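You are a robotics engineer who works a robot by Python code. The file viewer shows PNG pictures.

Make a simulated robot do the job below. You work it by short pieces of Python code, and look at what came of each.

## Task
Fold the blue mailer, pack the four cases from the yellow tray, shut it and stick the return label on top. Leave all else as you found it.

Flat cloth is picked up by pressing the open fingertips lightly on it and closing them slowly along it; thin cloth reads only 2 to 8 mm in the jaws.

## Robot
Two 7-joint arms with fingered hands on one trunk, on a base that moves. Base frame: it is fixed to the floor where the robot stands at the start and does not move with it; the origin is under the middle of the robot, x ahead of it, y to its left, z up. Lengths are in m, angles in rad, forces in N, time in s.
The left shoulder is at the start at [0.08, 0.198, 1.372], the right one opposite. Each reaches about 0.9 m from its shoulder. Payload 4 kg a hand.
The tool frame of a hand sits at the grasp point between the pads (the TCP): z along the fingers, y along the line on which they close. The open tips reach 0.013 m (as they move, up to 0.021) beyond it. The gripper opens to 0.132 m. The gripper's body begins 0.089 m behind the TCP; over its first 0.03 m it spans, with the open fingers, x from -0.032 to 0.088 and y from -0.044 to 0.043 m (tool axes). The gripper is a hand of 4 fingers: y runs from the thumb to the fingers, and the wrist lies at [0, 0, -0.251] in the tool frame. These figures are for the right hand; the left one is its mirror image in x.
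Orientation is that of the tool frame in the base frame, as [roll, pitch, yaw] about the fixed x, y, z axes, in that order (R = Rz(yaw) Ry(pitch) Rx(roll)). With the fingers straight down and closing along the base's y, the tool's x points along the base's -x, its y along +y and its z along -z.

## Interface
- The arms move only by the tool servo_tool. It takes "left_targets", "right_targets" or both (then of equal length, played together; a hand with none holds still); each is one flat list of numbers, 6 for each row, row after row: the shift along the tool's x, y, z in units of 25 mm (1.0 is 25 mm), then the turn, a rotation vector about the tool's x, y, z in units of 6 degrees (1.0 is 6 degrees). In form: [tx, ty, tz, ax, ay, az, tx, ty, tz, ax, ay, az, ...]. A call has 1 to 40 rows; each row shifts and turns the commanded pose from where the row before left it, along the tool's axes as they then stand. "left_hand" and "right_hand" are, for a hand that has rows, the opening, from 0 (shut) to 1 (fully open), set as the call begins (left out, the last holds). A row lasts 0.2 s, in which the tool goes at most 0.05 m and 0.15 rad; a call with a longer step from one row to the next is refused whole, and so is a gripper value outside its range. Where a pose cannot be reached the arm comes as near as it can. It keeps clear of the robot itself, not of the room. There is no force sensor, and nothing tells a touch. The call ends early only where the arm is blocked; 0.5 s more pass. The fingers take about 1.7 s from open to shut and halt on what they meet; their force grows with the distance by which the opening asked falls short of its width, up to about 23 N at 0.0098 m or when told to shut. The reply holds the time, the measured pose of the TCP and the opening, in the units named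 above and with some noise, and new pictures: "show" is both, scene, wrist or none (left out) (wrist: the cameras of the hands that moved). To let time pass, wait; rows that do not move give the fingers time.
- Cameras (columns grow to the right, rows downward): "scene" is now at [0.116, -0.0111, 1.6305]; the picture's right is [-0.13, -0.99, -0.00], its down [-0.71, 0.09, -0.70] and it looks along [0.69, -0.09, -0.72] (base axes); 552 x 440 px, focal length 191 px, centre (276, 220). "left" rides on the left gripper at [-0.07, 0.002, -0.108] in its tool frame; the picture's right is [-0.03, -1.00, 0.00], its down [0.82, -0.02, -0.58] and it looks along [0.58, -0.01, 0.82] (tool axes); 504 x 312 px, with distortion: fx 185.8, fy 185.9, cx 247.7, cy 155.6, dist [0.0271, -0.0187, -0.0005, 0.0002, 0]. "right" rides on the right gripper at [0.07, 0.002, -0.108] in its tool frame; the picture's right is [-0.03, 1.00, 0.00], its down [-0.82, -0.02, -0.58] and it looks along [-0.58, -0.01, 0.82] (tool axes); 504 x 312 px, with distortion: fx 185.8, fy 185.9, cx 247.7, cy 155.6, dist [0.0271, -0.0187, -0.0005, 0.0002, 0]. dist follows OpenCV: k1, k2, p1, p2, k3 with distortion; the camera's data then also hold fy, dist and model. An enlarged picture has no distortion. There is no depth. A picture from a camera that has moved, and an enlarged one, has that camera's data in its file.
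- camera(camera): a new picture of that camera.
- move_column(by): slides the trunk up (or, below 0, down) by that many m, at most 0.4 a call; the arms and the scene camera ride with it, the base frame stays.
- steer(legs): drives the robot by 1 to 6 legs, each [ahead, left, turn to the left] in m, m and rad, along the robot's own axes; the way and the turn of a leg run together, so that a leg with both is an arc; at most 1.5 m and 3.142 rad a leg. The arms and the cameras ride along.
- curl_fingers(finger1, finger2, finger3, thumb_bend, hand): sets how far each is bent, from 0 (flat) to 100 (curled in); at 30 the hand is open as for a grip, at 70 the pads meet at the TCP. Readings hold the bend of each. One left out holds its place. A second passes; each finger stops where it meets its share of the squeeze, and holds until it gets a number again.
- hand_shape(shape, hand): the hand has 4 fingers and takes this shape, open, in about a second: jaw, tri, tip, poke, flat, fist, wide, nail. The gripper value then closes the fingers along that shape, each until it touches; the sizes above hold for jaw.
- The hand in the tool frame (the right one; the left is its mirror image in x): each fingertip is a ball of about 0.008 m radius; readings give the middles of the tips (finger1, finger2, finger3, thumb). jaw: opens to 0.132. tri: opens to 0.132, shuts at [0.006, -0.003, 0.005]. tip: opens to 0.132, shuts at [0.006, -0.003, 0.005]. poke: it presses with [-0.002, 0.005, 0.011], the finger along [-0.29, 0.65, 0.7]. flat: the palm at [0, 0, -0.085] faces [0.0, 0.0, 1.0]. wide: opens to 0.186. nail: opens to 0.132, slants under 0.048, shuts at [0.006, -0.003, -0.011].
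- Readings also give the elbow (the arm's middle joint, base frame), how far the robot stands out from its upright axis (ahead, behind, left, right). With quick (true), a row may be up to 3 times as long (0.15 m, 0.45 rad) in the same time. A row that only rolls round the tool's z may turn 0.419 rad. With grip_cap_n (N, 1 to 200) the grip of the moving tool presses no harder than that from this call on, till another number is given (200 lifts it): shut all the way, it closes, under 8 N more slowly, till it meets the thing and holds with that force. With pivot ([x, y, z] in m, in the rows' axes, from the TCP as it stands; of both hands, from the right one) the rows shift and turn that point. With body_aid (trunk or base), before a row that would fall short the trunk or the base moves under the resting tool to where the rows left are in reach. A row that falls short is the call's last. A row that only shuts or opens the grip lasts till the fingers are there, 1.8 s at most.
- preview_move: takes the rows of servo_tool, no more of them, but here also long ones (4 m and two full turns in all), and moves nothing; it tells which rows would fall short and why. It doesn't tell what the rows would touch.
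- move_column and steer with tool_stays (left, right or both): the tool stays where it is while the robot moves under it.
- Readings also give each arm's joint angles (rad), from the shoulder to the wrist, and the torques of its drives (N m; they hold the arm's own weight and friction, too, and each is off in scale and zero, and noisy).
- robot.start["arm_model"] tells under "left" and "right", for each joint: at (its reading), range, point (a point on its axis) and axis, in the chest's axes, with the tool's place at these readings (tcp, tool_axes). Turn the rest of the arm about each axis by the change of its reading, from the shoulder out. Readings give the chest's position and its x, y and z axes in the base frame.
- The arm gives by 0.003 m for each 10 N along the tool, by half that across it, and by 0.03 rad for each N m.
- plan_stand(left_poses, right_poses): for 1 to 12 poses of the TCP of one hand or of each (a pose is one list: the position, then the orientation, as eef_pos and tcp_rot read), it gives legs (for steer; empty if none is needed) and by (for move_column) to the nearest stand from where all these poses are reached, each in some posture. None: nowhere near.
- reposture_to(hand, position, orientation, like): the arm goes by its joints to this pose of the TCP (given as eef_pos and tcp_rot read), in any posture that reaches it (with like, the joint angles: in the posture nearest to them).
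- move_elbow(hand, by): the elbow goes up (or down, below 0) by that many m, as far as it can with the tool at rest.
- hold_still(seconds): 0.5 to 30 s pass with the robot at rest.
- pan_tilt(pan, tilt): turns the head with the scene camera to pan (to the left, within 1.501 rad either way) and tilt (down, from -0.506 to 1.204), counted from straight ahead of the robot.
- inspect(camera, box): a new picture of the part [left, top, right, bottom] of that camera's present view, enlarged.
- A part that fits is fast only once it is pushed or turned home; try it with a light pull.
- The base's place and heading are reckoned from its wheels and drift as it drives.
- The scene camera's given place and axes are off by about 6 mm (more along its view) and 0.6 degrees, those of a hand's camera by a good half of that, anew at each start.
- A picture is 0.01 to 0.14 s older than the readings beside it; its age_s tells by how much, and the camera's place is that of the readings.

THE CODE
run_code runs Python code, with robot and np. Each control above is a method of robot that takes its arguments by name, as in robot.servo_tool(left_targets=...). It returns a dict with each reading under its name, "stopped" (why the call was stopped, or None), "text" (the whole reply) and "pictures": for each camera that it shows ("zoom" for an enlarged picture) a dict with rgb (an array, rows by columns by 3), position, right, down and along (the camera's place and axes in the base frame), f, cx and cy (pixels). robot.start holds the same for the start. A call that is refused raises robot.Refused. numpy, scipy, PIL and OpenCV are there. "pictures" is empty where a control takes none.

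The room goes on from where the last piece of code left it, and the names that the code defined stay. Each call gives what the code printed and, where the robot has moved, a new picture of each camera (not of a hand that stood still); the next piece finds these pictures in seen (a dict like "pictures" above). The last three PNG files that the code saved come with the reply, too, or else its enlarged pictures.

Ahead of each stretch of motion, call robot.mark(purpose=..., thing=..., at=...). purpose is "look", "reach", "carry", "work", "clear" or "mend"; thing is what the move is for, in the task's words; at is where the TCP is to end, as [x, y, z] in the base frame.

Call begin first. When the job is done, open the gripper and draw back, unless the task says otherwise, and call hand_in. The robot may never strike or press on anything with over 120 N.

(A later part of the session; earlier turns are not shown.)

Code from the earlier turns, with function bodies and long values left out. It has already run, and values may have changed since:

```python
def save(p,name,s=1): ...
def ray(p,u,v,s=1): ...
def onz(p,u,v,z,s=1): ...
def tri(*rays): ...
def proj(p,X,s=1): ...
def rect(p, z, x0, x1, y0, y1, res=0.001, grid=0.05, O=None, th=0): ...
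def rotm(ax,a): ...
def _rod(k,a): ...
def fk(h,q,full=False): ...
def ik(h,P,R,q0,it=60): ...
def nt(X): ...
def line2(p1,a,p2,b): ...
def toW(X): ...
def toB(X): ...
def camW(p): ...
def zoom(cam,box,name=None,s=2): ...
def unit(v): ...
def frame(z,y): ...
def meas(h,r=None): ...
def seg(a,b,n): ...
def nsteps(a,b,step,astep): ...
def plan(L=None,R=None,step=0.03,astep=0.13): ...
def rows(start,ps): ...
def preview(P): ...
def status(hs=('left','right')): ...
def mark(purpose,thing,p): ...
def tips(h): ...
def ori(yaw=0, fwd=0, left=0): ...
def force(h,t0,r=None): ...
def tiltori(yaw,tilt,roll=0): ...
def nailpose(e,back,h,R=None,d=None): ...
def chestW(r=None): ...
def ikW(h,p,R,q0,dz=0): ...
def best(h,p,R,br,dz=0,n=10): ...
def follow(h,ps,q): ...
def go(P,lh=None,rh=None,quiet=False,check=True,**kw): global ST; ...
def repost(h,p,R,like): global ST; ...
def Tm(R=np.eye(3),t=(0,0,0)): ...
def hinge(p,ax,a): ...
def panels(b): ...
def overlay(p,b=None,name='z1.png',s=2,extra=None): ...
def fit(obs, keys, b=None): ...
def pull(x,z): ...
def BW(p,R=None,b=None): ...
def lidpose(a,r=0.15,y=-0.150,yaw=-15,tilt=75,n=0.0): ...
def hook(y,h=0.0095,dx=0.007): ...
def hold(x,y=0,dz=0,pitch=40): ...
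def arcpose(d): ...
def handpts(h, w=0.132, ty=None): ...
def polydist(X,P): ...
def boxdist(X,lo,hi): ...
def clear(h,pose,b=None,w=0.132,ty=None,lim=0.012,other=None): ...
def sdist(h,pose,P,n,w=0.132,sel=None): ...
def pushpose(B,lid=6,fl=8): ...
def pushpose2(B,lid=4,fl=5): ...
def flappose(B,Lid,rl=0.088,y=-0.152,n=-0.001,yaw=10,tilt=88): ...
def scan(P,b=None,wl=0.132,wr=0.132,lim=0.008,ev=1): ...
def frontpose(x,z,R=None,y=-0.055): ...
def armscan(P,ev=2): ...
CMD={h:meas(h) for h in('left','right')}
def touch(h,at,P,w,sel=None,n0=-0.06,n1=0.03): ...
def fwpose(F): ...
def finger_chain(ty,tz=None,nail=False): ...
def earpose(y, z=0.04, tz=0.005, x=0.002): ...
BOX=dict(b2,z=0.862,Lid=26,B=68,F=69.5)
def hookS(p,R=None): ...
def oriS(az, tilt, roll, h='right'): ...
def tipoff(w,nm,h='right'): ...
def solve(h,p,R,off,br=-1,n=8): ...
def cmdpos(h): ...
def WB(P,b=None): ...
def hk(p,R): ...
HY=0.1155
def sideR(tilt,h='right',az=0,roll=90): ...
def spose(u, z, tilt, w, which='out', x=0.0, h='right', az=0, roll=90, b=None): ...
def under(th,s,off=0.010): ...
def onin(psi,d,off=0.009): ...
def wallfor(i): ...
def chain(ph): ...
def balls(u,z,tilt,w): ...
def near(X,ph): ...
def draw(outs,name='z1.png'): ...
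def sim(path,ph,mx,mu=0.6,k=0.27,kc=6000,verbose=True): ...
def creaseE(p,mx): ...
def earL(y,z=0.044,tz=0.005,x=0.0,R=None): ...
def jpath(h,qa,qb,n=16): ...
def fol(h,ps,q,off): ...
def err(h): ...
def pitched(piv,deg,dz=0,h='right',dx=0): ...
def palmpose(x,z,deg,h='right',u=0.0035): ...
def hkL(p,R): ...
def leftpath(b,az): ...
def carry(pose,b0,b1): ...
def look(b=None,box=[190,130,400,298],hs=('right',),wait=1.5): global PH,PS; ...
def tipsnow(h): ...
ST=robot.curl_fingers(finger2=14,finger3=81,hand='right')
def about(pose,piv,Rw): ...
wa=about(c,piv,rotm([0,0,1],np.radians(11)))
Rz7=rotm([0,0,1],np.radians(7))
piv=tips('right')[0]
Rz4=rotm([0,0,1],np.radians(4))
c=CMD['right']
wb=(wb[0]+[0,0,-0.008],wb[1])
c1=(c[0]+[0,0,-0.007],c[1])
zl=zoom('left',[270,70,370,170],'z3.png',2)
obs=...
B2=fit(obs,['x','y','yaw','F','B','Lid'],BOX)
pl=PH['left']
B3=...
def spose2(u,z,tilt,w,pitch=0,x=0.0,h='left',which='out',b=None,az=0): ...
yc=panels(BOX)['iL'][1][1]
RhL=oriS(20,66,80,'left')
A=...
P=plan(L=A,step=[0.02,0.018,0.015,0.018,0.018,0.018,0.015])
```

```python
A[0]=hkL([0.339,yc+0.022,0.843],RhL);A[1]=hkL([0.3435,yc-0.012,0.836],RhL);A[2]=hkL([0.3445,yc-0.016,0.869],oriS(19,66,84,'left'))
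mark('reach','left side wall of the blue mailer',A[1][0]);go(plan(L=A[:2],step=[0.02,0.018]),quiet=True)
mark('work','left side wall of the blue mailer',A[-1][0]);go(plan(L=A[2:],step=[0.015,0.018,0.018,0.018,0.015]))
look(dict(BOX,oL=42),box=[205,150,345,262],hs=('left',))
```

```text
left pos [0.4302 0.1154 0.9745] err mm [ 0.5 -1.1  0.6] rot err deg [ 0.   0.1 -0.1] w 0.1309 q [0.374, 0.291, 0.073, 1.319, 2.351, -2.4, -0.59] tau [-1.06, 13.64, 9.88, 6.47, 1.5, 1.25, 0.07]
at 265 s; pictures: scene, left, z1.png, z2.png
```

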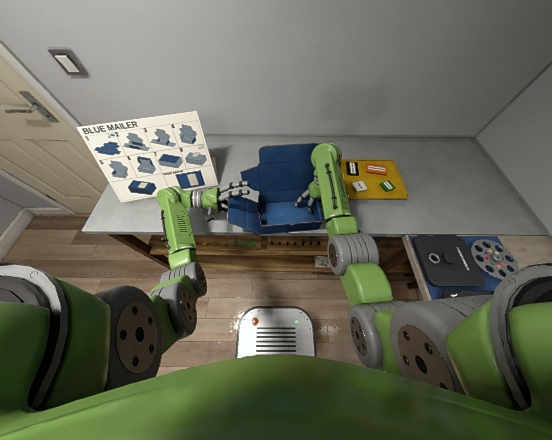

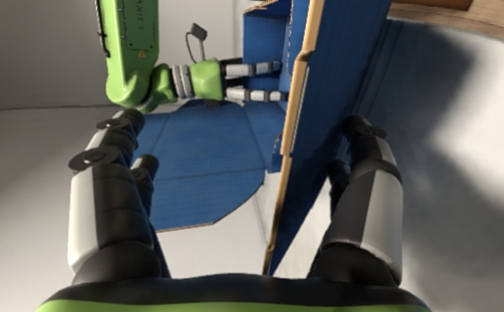

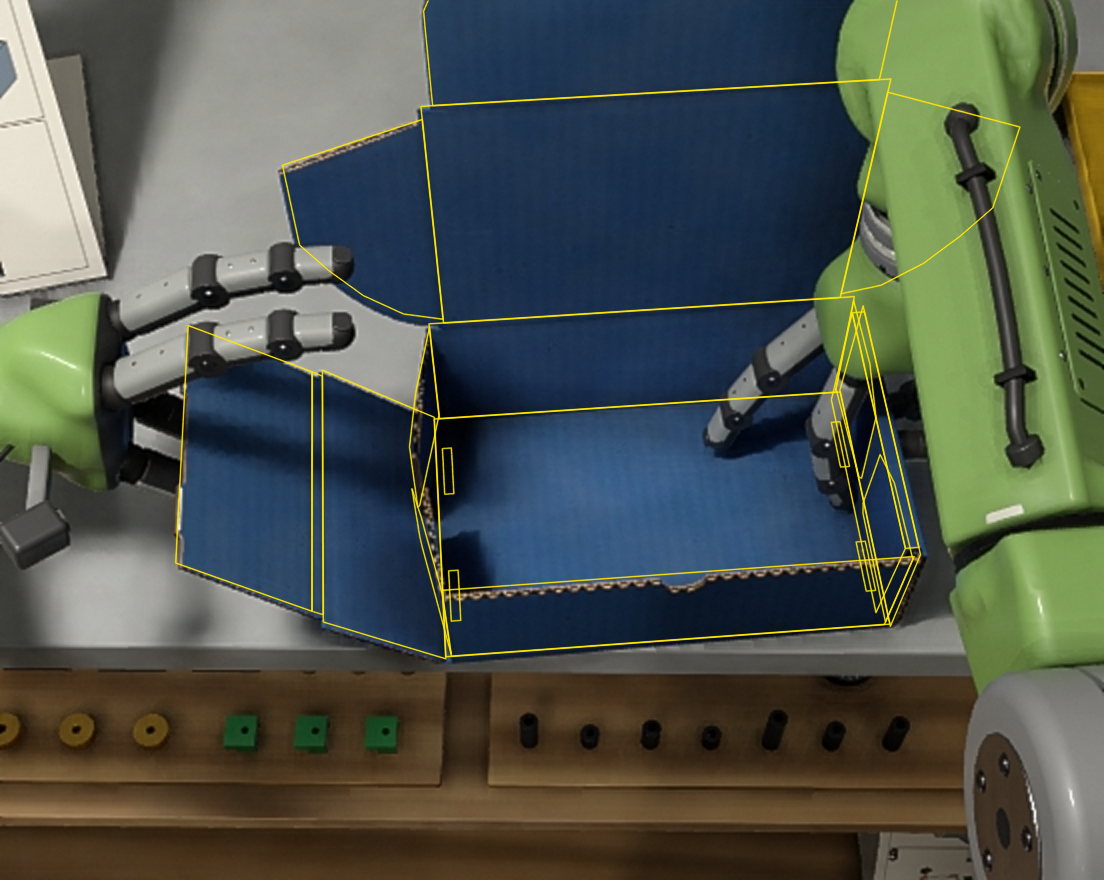

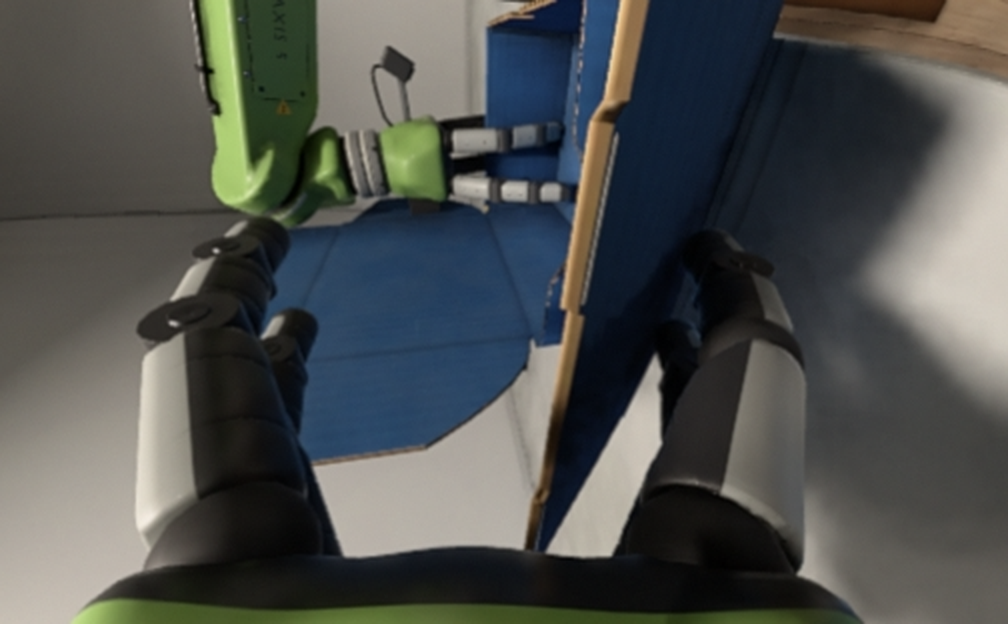

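```python
A=[spose2(-0.04,0.05,86,0.132,0,-0.002),spose2(-0.022,0.059,93,0.132,0,0.002),spose2(-0.0095,0.061,98,0.132,0,0.004)]
P=plan(L=A,step=0.014);armscan(P,3);scan(P,b=dict(BOX,oL=90),wl=0.132,wr=0.03,lim=0.012,ev=2)
mark('work','left side wall of the blue mailer',spose2(-0.0095,0.058,0,0.05,45,0.016)[0])
go(P)
if np.linalg.norm(err('left'))<5:
    go(plan(L=[spose2(-0.0095,0.060,97,0.08,0,0.004),spose2(-0.0095,0.061,93,0.048,0,0.004)],step=0.010),lh=0.048/0.186)
print(ST['left_fingertips'],WB(tips('left')).round(4)-[0,HY,0])
look(dict(BOX,oL=90),box=[215,160,335,256],hs=('left',))
```

```text
l 0 [0.432 0.112 0.98 ] [ 0.36  0.3   0.07  1.3   2.37 -2.37 -0.61] j3 [0.04 0.22 1.16] j4 [0.13 0.25 1.01] 
l 3 [0.442 0.093 0.996] [ 0.31  0.36 -0.01  1.15  2.53 -2.28 -0.77] j3 [0.05 0.22 1.16] j4 [0.14 0.25 1.02] 
2 {'left': {'eFL': ('thtip', 6), 'eBL': ('thtip', 7)}}
left pos [0.443  0.0931 0.9961] err mm [1.4 0.3 0.5] rot err deg [0.3 0.1 0.1] w 0.1314 q [0.319, 0.353, 0.002, 1.159, 2.524, -2.281, -0.768] tau [-1.46, 13.01, 9.57, 6.54, 1.22, 0.97, 0.07]
left pos [0.4422 0.0864 0.9547] err mm [-0.1  2.2  0. ] rot err deg [0.4 0.1 0.4] w 0.0586 q [0.311, 0.365, -0.023, 1.112, 2.4, -2.253, -0.871] tau [-3.72, 12.54, 9.68, 6.73, 1.8, 0.94, 0.17]
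[[-0.0184, 0.0342, 0.0059], [0.0181, 0.0331, 0.0056], [0.0185, -0.0371, 0.0045], [-0.018, -0.0398, 0.0053]] [[0.0038 0.0139 0.1271]
 [0.0403 0.0144 0.126 ]
 [0.0406 0.0124 0.0558]
 [0.0041 0.0112 0.0532]]
at 268 s; pictures: scene, left, z1.png, z2.png
```

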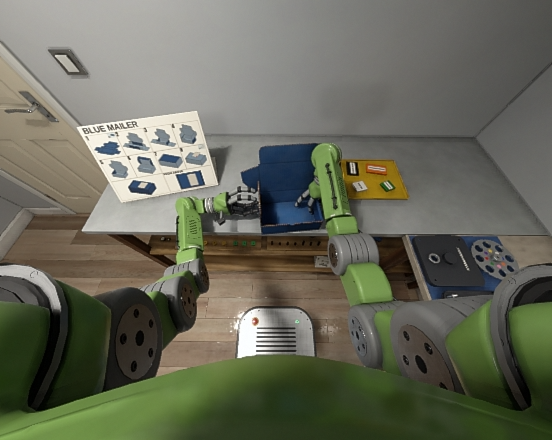

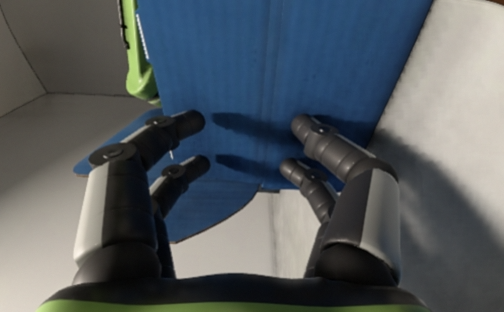

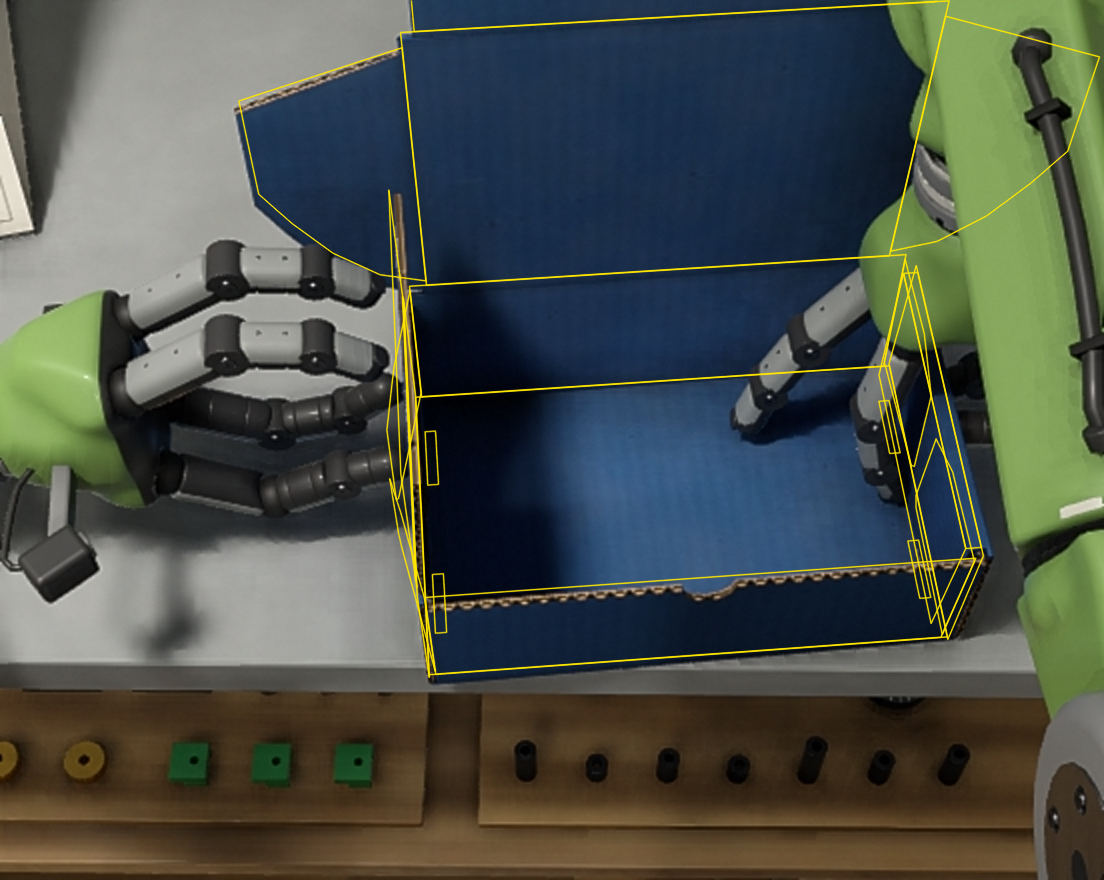

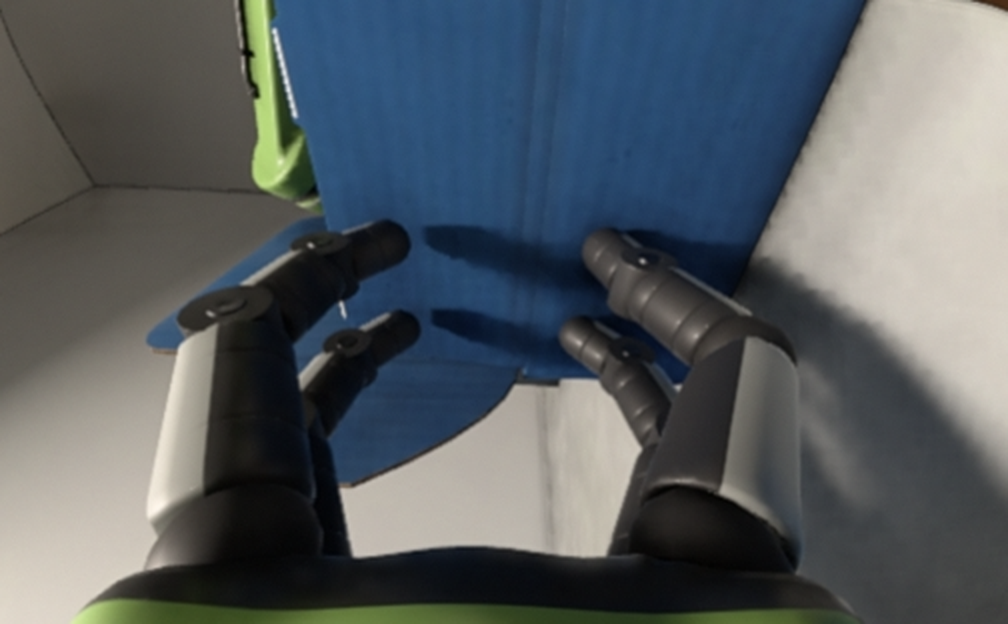

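```python
A1=[spose2(-0.0105,0.061,75,0.05,0,0.005),spose2(-0.0105,0.061,55,0.05,7,0.008),spose2(-0.0105,0.061,35,0.05,17,0.011),spose2(-0.0105,0.061,20,0.05,26,0.013)]
A2=[spose2(-0.0105,0.060,10,0.05,35,0.015),spose2(-0.0105,0.057,0,0.05,44,0.016)]
P=plan(L=A1+A2,step=0.02,astep=0.13);preview(P);armscan(P,3)
for i,w in enumerate(P['left']):
    c=clear('left',w,dict(BOX,oL=90,sL=90,iL=90,eFL=90,eBL=90),w=0.05,lim=0.015,other=('right',meas('right'),0.18));c={k:v for k,v in c.items() if k not in('oL','sL','iL','eFL','eBL')}
    if c:print(i,c)
go(plan(L=A1,step=0.02,astep=0.13));print(ST['left_fingertips'],WB(tips('left')).round(4)-[0,HY,0])
look(dict(BOX,oL=90,sL=45,iL=45),box=[225,160,335,248],hs=('left',))
```

```text
16 rows: every row is in reach
left fingertips at the last pose, as now bent (base frame): [[0.729, -0.064, 0.919], [0.754, -0.057, 0.944], [0.738, 0.011, 0.944], [0.713, 0.007, 0.919]]
l 0 [0.443 0.081 0.955] [ 0.29  0.34  0.01  1.18  2.3  -2.23 -0.83] j3 [0.04 0.22 1.16] j4 [0.13 0.25 1.02] 
l 3 [0.445 0.072 0.955] [ 0.23  0.24  0.13  1.44  2.   -2.2  -0.64] j3 [0.03 0.21 1.16] j4 [0.12 0.23 1.01] 
l 6 [0.448 0.063 0.953] [ 0.1   0.13  0.23  1.7   1.6  -2.15 -0.49] j3 [0.01 0.21 1.15] j4 [0.1  0.21 1.01] 
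l 9 [0.449 0.056 0.949] [-0.1   0.06  0.26  1.88  1.15 -2.11 -0.42] j3 [0.   0.2  1.15] j4 [0.09 0.19 1.  ] 
l 12 [0.45  0.051 0.944] [-0.31  0.02  0.22  1.98  0.68 -2.   -0.45] j3 [-0.01  0.2   1.15] j4 [0.07 0.18 1.  ] 
l 15 [0.449 0.046 0.935] [-0.54 -0.02  0.13  2.01  0.13 -1.76 -0.51] j3 [-0.01  0.2   1.15] j4 [0.03 0.18 0.99] 
left pos [0.4496 0.0512 0.947 ] err mm [ 0.  -1.   1.1] rot err deg [-0.1  0.2  0.1] w 0.0482 q [-0.227, 0.019, 0.283, 1.93, 0.873, -2.084, -0.407] tau [-1.67, 8.87, 7.78, 5.38, 0.6, 0.63, 0.12]
[[-0.0171, 0.0308, 0.0054], [0.0176, 0.0324, 0.0048], [0.0178, -0.0318, 0.0062], [-0.0177, -0.0332, 0.0056]] [[ 0.014  -0.0505  0.084 ]
 [ 0.045  -0.0465  0.0993]
 [ 0.0455  0.0134  0.0761]
 [ 0.0133  0.0095  0.0616]]
at 271 s; pictures: scene, left, z1.png, z2.png
```

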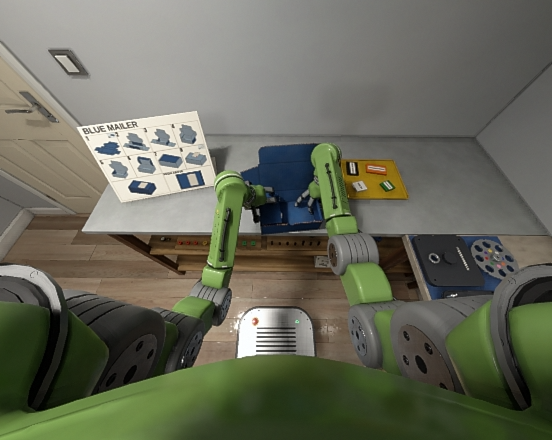

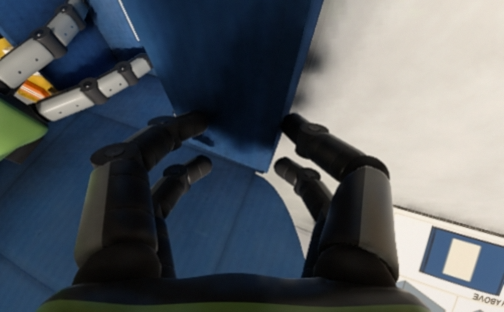

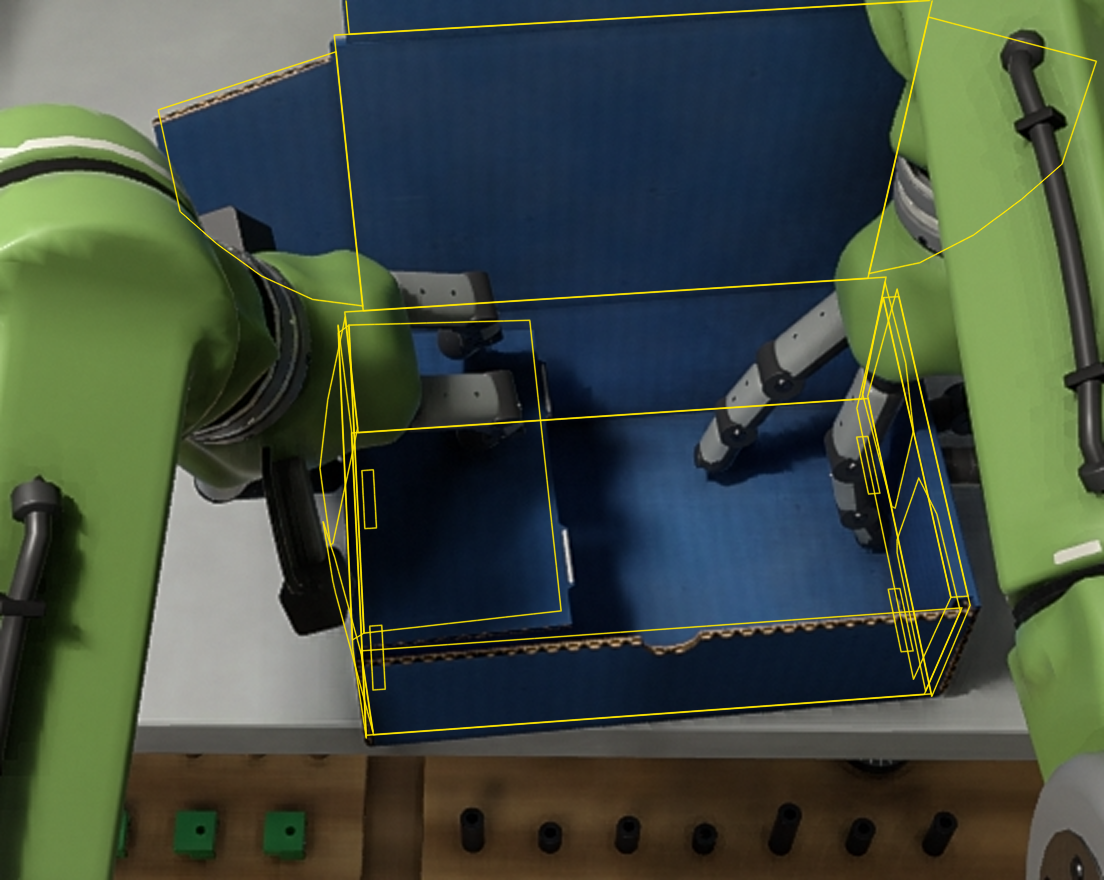

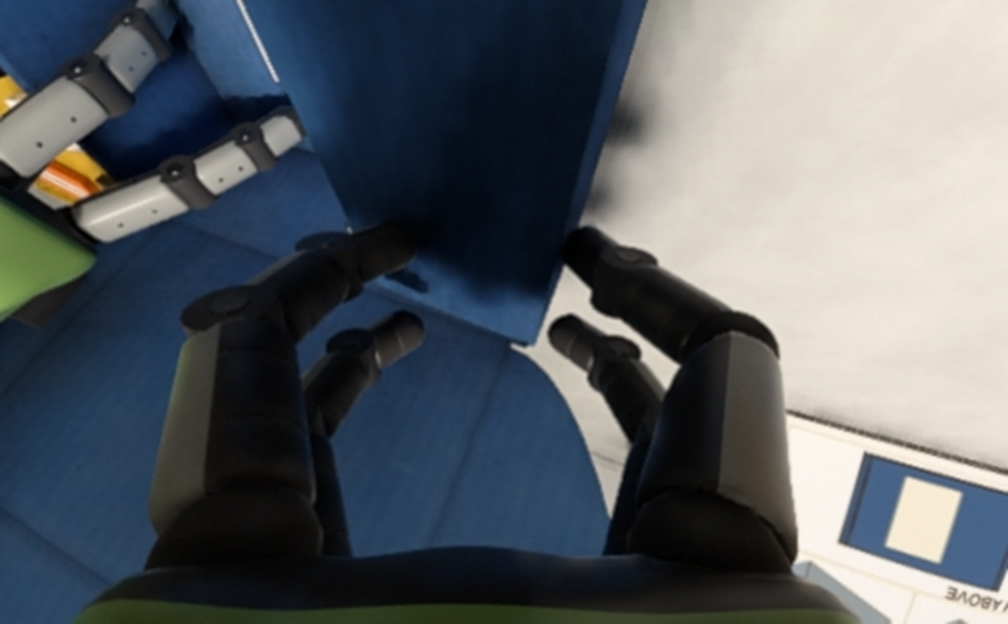

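```python
go(plan(L=A2,step=0.012,astep=0.1))
if err('left')[2]<5:
    w1=spose2(-0.010,0.044,0,0.028,47,0.017);w2=spose2(0.004,0.028,0,0.008,47,0.018,which='mid')
    go({'left':seg(CMD['left'],w1,3)+seg(w1,w2,3)},lh=0.0,grip_cap_n=8)
print(ST['left_fingertips'],WB(tips('left')).round(4)-[0,HY,0]);TL=np.array(ST['left_joint torques'])
look(dict(BOX,oL=90,sL=90,iL=90),box=[225,160,335,248],hs=('left','right'))
```

```text
left pos [0.4492 0.045  0.9376] err mm [ 0.6 -0.9  2.5] rot err deg [-0.1 -0.4  0. ] w 0.0482 q [-0.536, -0.047, 0.169, 1.998, 0.124, -1.756, -0.508] tau [-1.17, 6.66, 6.73, 5.65, 0.05, 0.32, 0.06]
left pos [0.4475 0.0632 0.9094] err mm [-0.9 -1.2  2.8] rot err deg [-0.3 -0.2 -0.2] w 0.0395 q [-0.497, -0.112, 0.115, 2.002, 0.03, -1.539, -0.578] tau [0.47, 5.56, 5.68, 5.19, -0.8, -0.46, 0.09]
[[-0.0171, 0.0308, 0.0054], [0.0181, 0.0161, 0.0054], [0.0186, -0.0261, 0.0046], [-0.0182, -0.03, 0.0049]] [[ 0.0179 -0.036   0.0313]
 [ 0.0419 -0.0213  0.0571]
 [ 0.0418  0.021   0.0578]
 [ 0.017   0.0248  0.0306]]
at 275 s; pictures: scene, left, z1.png, z2.png, z3.png
```

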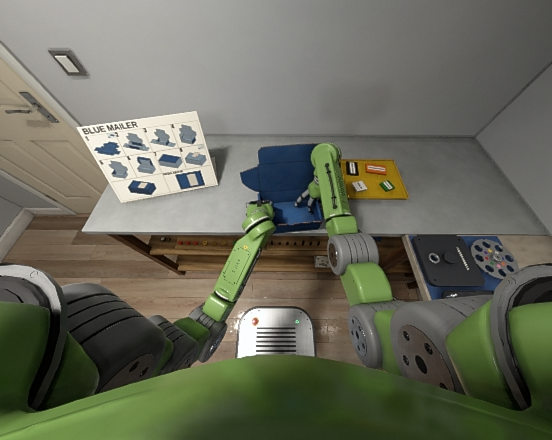

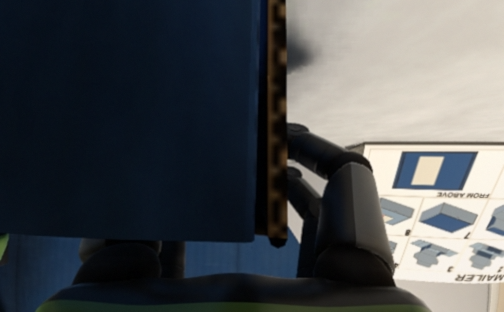

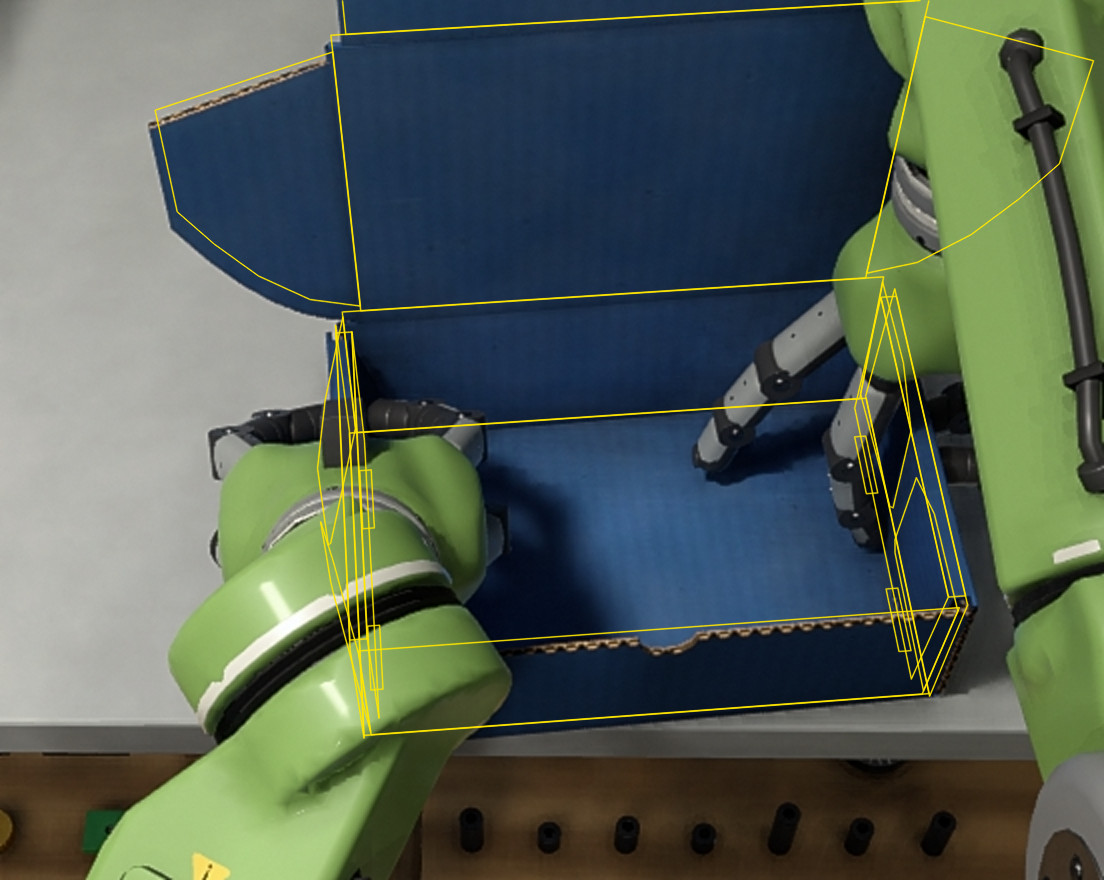

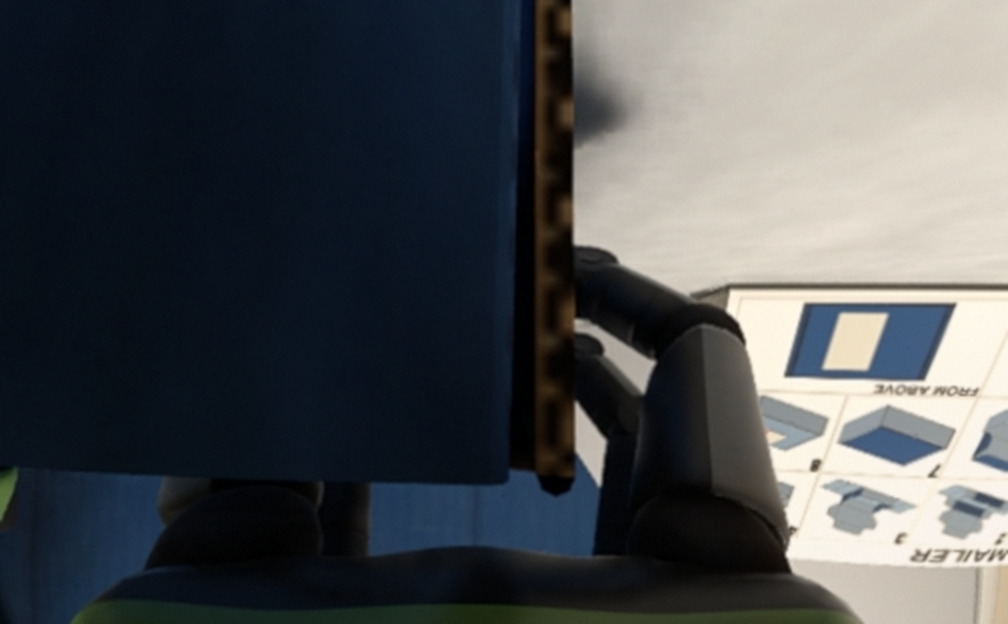

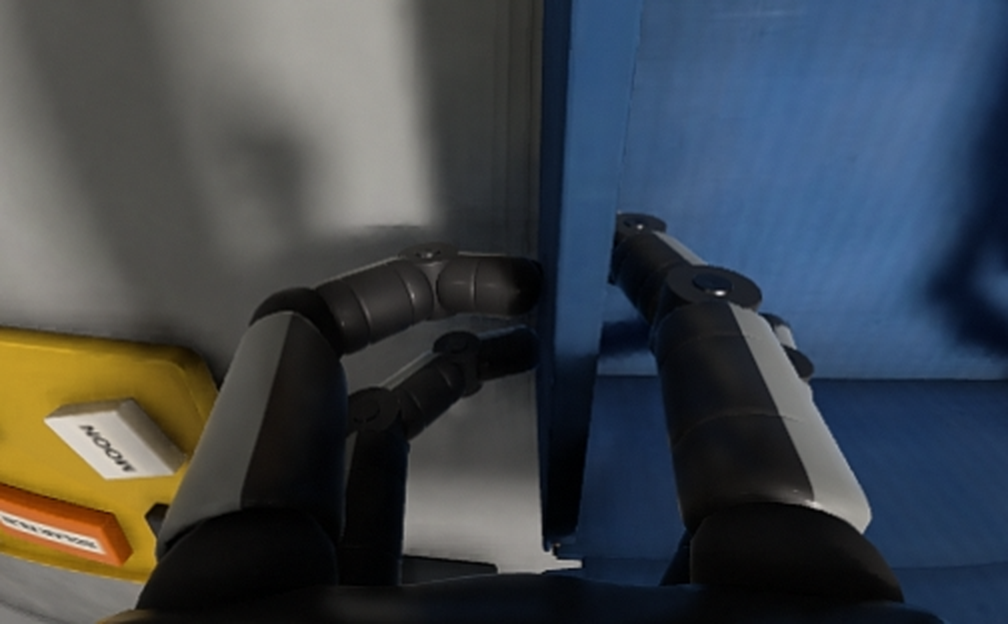

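```python
import inspect as _i
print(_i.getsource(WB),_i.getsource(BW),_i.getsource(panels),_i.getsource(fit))
for h in ('left','right'):
    T=WB(tipsnow(h),BOX);print(h,np.round(T,4),'u',np.round(HY-np.abs(T[:,1]),4))
look(BOX,hs=('left','right'),wait=0.5)
status()
```

```text
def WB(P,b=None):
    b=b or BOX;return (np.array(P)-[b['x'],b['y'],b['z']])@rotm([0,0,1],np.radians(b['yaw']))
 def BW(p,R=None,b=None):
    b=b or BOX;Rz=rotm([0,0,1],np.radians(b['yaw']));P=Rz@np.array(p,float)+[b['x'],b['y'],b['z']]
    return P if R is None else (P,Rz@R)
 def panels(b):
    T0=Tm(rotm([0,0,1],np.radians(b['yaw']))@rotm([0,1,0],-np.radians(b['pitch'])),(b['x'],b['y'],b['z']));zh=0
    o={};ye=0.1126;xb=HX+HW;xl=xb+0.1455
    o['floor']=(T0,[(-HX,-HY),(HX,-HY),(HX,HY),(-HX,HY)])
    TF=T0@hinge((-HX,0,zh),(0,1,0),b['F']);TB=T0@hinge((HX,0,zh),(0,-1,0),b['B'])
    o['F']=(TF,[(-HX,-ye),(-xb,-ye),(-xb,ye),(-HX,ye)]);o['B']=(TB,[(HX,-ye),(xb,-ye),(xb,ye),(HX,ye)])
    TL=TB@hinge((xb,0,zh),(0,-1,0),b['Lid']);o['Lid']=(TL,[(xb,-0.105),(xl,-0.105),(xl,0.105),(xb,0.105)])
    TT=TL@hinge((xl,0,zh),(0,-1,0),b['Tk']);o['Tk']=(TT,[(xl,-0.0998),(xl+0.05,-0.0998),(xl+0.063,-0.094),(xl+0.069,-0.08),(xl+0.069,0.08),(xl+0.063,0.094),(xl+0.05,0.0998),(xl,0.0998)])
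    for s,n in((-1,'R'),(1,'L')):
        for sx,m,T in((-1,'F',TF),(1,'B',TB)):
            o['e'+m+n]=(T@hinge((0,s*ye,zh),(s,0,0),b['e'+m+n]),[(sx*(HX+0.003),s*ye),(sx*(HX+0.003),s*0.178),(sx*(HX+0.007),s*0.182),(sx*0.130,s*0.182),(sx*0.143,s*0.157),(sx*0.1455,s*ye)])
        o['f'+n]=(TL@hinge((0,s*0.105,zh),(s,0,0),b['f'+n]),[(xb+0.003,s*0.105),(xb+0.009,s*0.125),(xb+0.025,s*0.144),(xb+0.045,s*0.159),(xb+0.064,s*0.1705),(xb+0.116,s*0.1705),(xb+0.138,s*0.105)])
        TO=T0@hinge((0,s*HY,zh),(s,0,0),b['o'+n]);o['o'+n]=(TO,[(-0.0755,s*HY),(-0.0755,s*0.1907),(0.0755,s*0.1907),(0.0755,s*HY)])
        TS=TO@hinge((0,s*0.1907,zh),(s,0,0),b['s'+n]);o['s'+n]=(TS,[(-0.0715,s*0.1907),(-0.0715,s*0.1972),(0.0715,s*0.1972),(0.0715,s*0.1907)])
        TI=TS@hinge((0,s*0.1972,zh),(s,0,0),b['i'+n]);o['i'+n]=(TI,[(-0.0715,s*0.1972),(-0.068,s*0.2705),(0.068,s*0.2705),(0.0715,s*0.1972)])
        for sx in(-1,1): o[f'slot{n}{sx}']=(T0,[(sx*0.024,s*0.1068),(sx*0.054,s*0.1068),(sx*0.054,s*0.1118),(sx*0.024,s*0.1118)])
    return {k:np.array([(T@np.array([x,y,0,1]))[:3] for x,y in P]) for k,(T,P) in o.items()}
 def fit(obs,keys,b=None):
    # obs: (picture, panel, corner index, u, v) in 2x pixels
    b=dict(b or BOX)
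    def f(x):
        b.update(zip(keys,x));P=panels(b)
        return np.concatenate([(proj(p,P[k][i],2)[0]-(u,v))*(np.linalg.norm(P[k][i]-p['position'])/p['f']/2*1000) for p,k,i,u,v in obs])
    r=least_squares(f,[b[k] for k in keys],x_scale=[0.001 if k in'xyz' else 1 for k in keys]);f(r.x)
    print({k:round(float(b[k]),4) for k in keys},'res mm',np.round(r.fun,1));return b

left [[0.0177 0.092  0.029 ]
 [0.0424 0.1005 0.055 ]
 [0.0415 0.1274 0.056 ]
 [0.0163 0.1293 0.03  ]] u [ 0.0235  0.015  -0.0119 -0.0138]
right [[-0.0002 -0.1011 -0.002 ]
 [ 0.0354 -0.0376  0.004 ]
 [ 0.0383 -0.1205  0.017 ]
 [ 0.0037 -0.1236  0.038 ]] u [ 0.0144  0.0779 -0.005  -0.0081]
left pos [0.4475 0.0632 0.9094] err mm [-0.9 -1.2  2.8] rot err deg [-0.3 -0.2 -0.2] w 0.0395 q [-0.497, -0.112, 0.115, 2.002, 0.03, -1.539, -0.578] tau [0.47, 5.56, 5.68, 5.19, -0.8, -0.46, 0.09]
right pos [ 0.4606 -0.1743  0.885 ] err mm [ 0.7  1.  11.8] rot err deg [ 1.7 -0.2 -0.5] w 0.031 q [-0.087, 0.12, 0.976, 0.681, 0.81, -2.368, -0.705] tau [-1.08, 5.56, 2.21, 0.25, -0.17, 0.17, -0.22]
at 275 s; pictures: scene, z1.png, z2.png, z3.png
```

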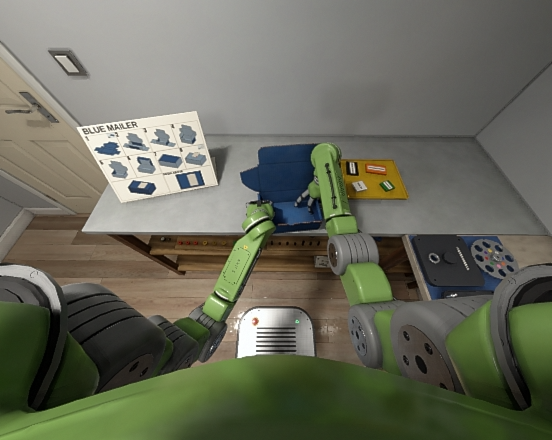

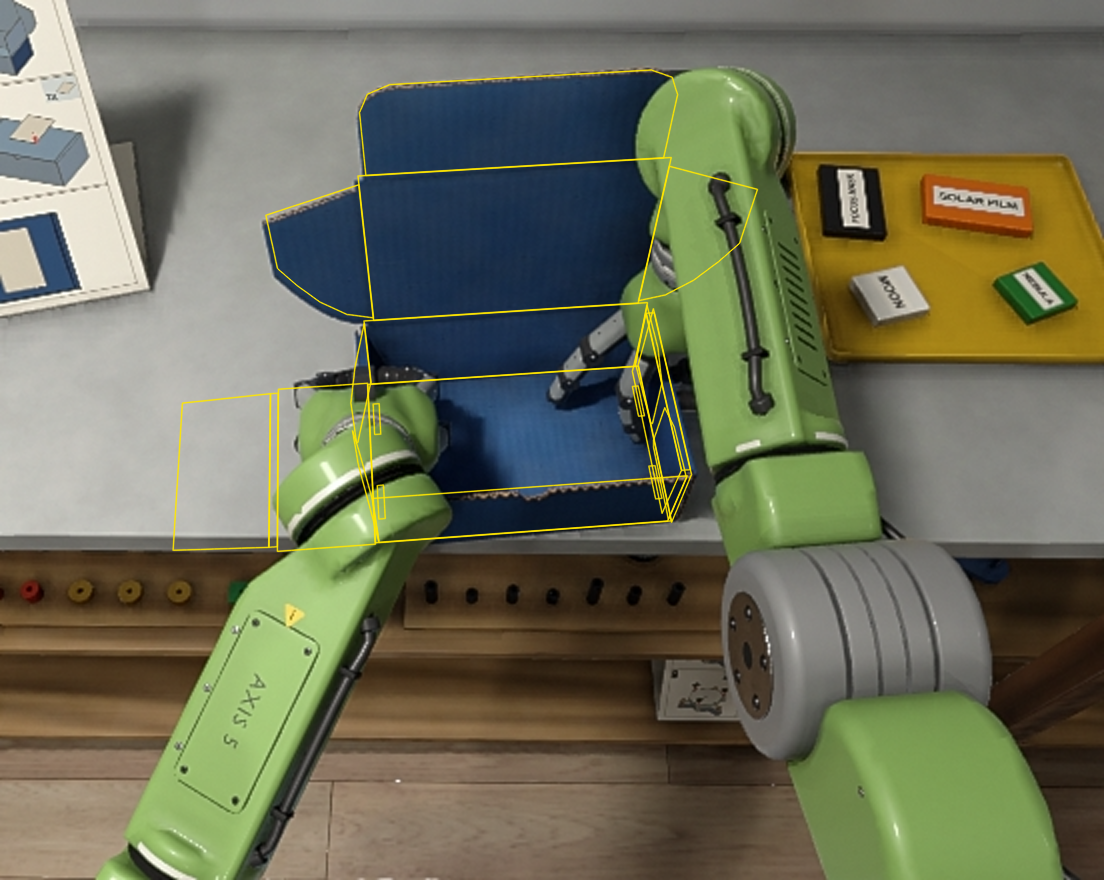

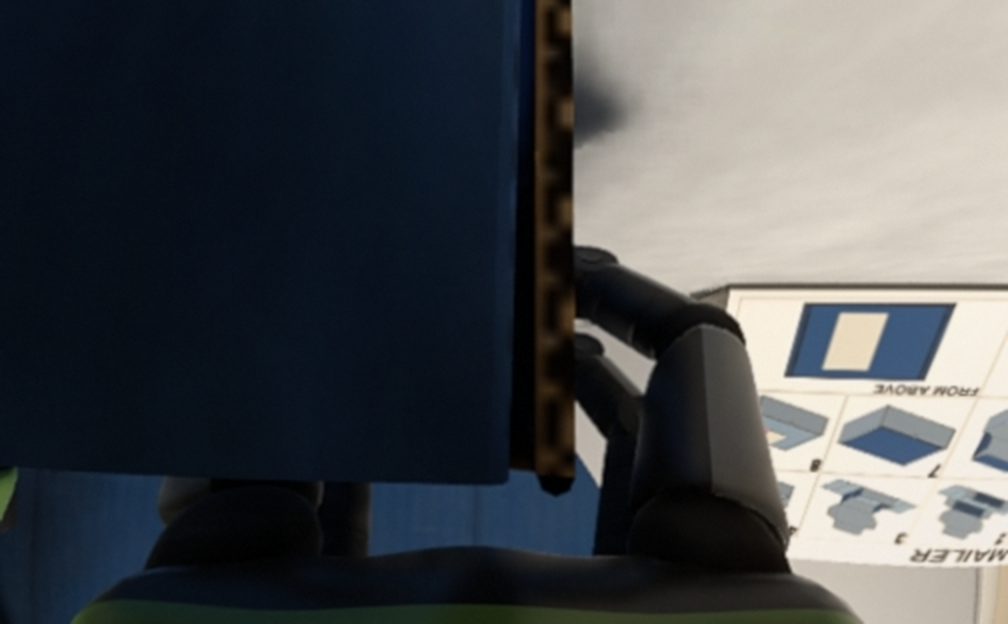

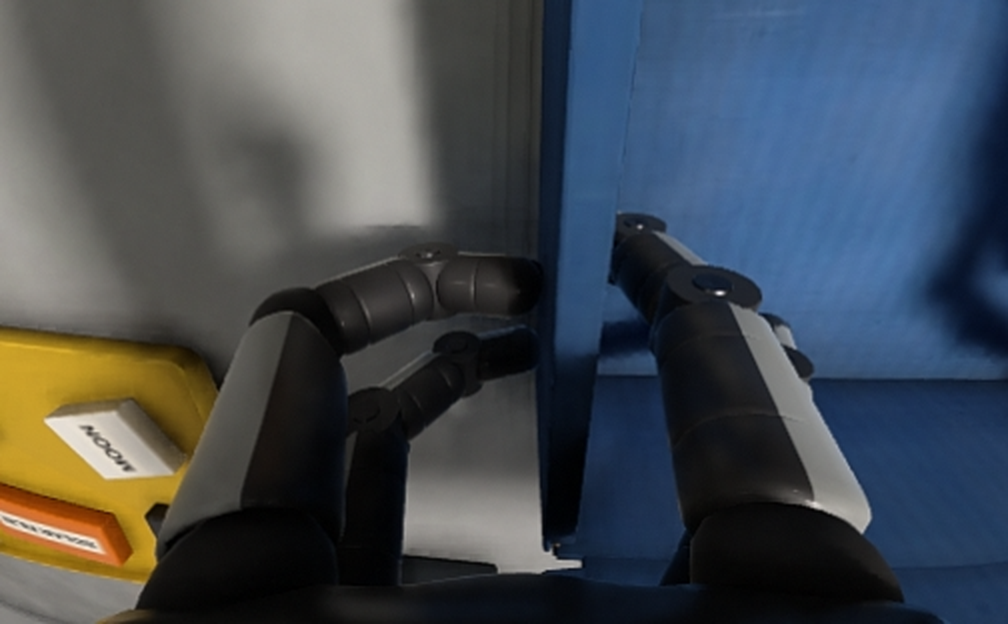

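```python
mark('work','left side wall of the blue mailer',CMD['left'][0])
go({'left':[CMD['left']]*5},lh=0,grip_cap_n=20,check=False)
T=WB(tips('left'),BOX);print(np.round(T,4),'u',np.round(HY-np.abs(T[:,1]),4),ST['left_bend'])
look(BOX,hs=('left','right'),wait=1.0)
T=WB(tipsnow('left'),BOX);print(np.round(T,4),'u',np.round(HY-np.abs(T[:,1]),4))
print(force('left',TL))
```

```text
left pos [0.4486 0.0654 0.9085] err mm [0.3 0.9 1.9] rot err deg [-0.3 -0.1 -0.2] w 0.0215 q [-0.497, -0.113, 0.113, 2.002, 0.026, -1.538, -0.579] tau [-0.12, 6.56, 8.18, 7.38, -0.7, 0.05, 0.14]
[[0.0144 0.1047 0.0336]
 [0.0418 0.1061 0.0577]
 [0.0406 0.1257 0.0582]
 [0.0161 0.1254 0.032 ]] u [ 0.0108  0.0094 -0.0102 -0.0099] [71.0, 71.0, 68.0, 63.0]
[[0.0142 0.1031 0.032 ]
 [0.0413 0.1049 0.056 ]
 [0.0408 0.1245 0.057 ]
 [0.0151 0.1245 0.031 ]] u [ 0.0124  0.0106 -0.009  -0.009 ]
[ 2.6247  1.6617 -4.9589]
at 276 s; pictures: scene, left, z1.png, z2.png, z3.png
```

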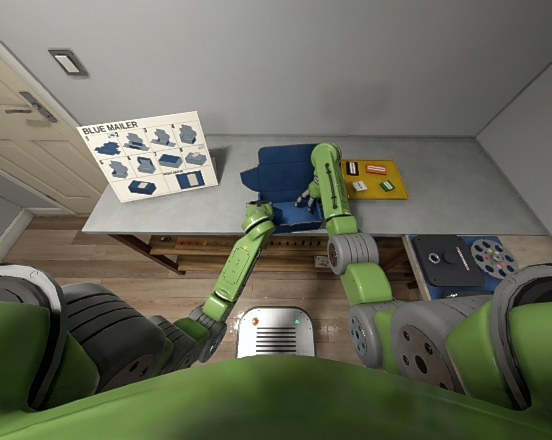

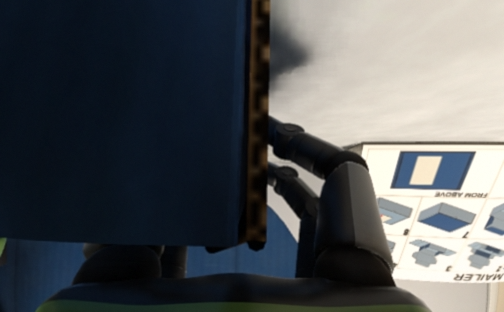

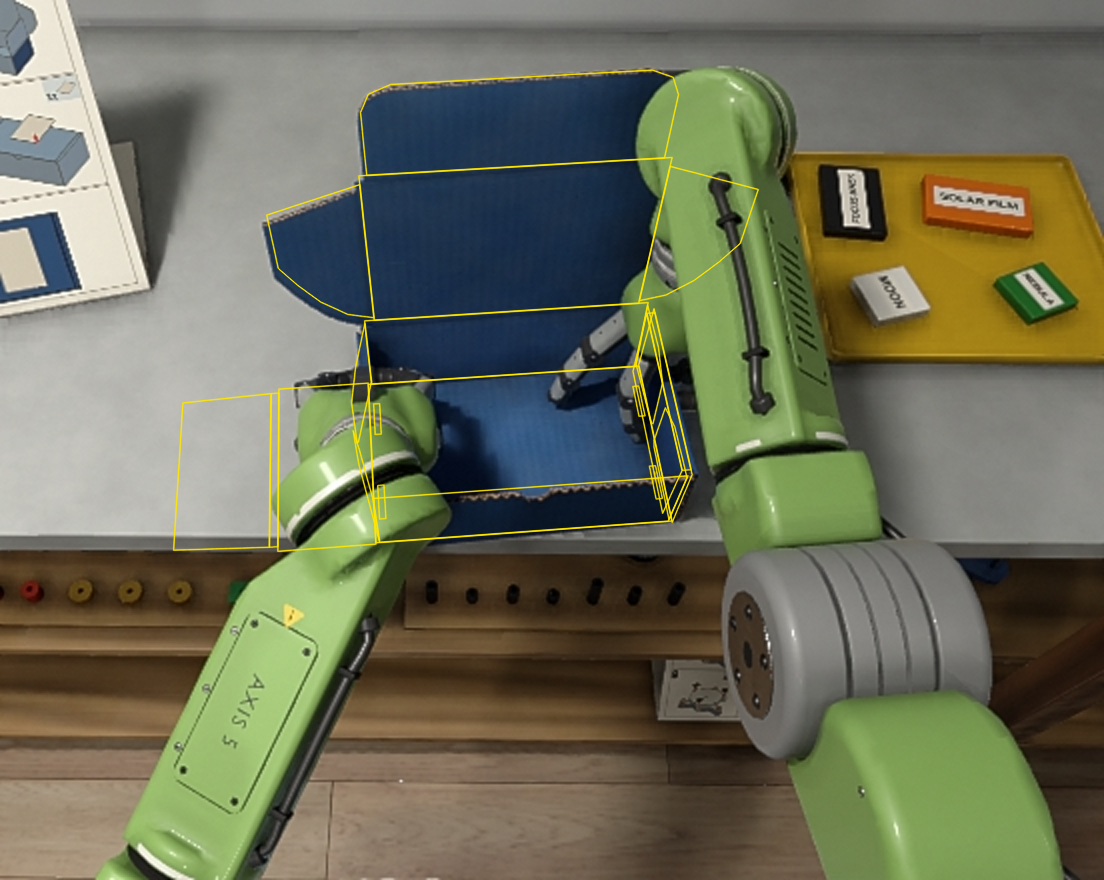

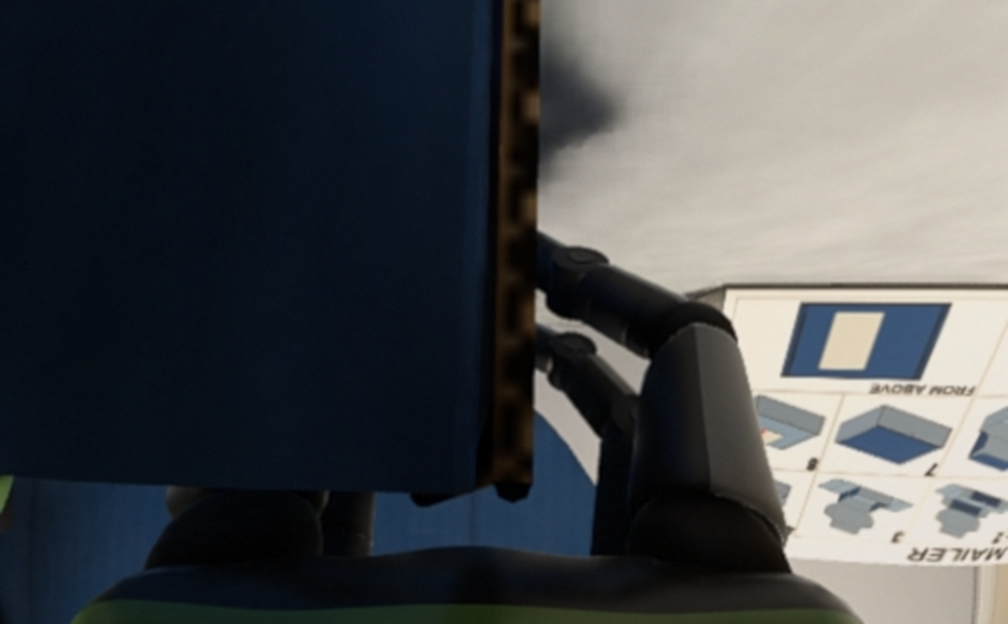

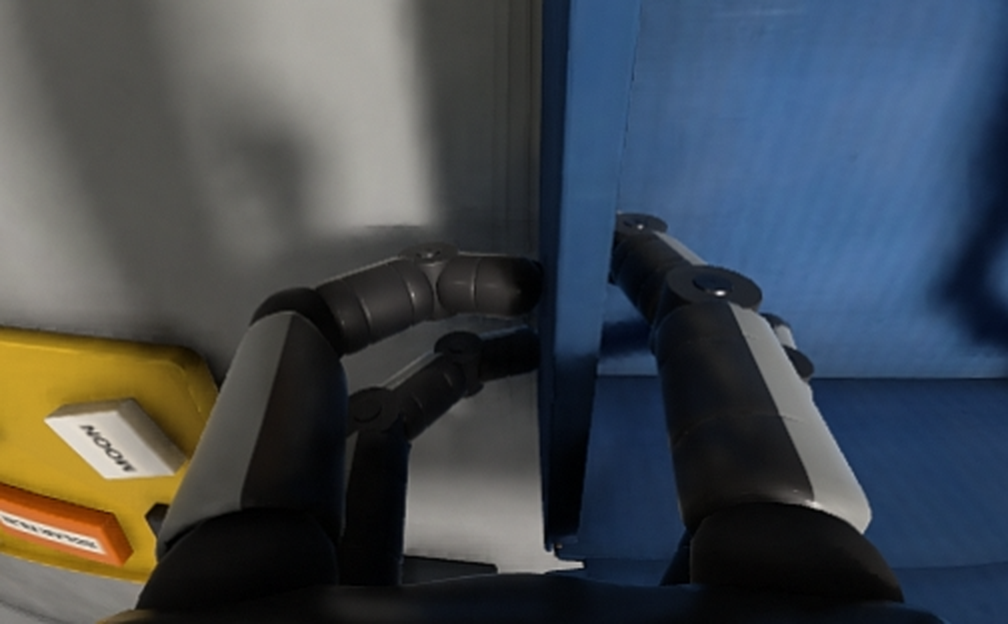

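```python
p,R=CMD['left'];p1=p+[0,0,-0.026]
mark('work','left side wall of the blue mailer',p1)
go(plan(L=[(p1,R)],step=0.005),check=False,quiet=True)
T=WB(tips('left'),BOX);print(np.round(T,4),err('left'),force('left',TL),ST['left_grip_width'])
look(BOX,hs=('left','right'),wait=0.5)
```

```text
[[0.0147 0.1039 0.0243]
 [0.0403 0.1055 0.0488]
 [0.0403 0.1237 0.0496]
 [0.0164 0.1242 0.0218]] [ 1.0257 -0.205  18.1256] [-1.0647  8.4755 26.0973] 0.0229
at 278 s; pictures: scene, left, z1.png, z2.png, z3.png
```

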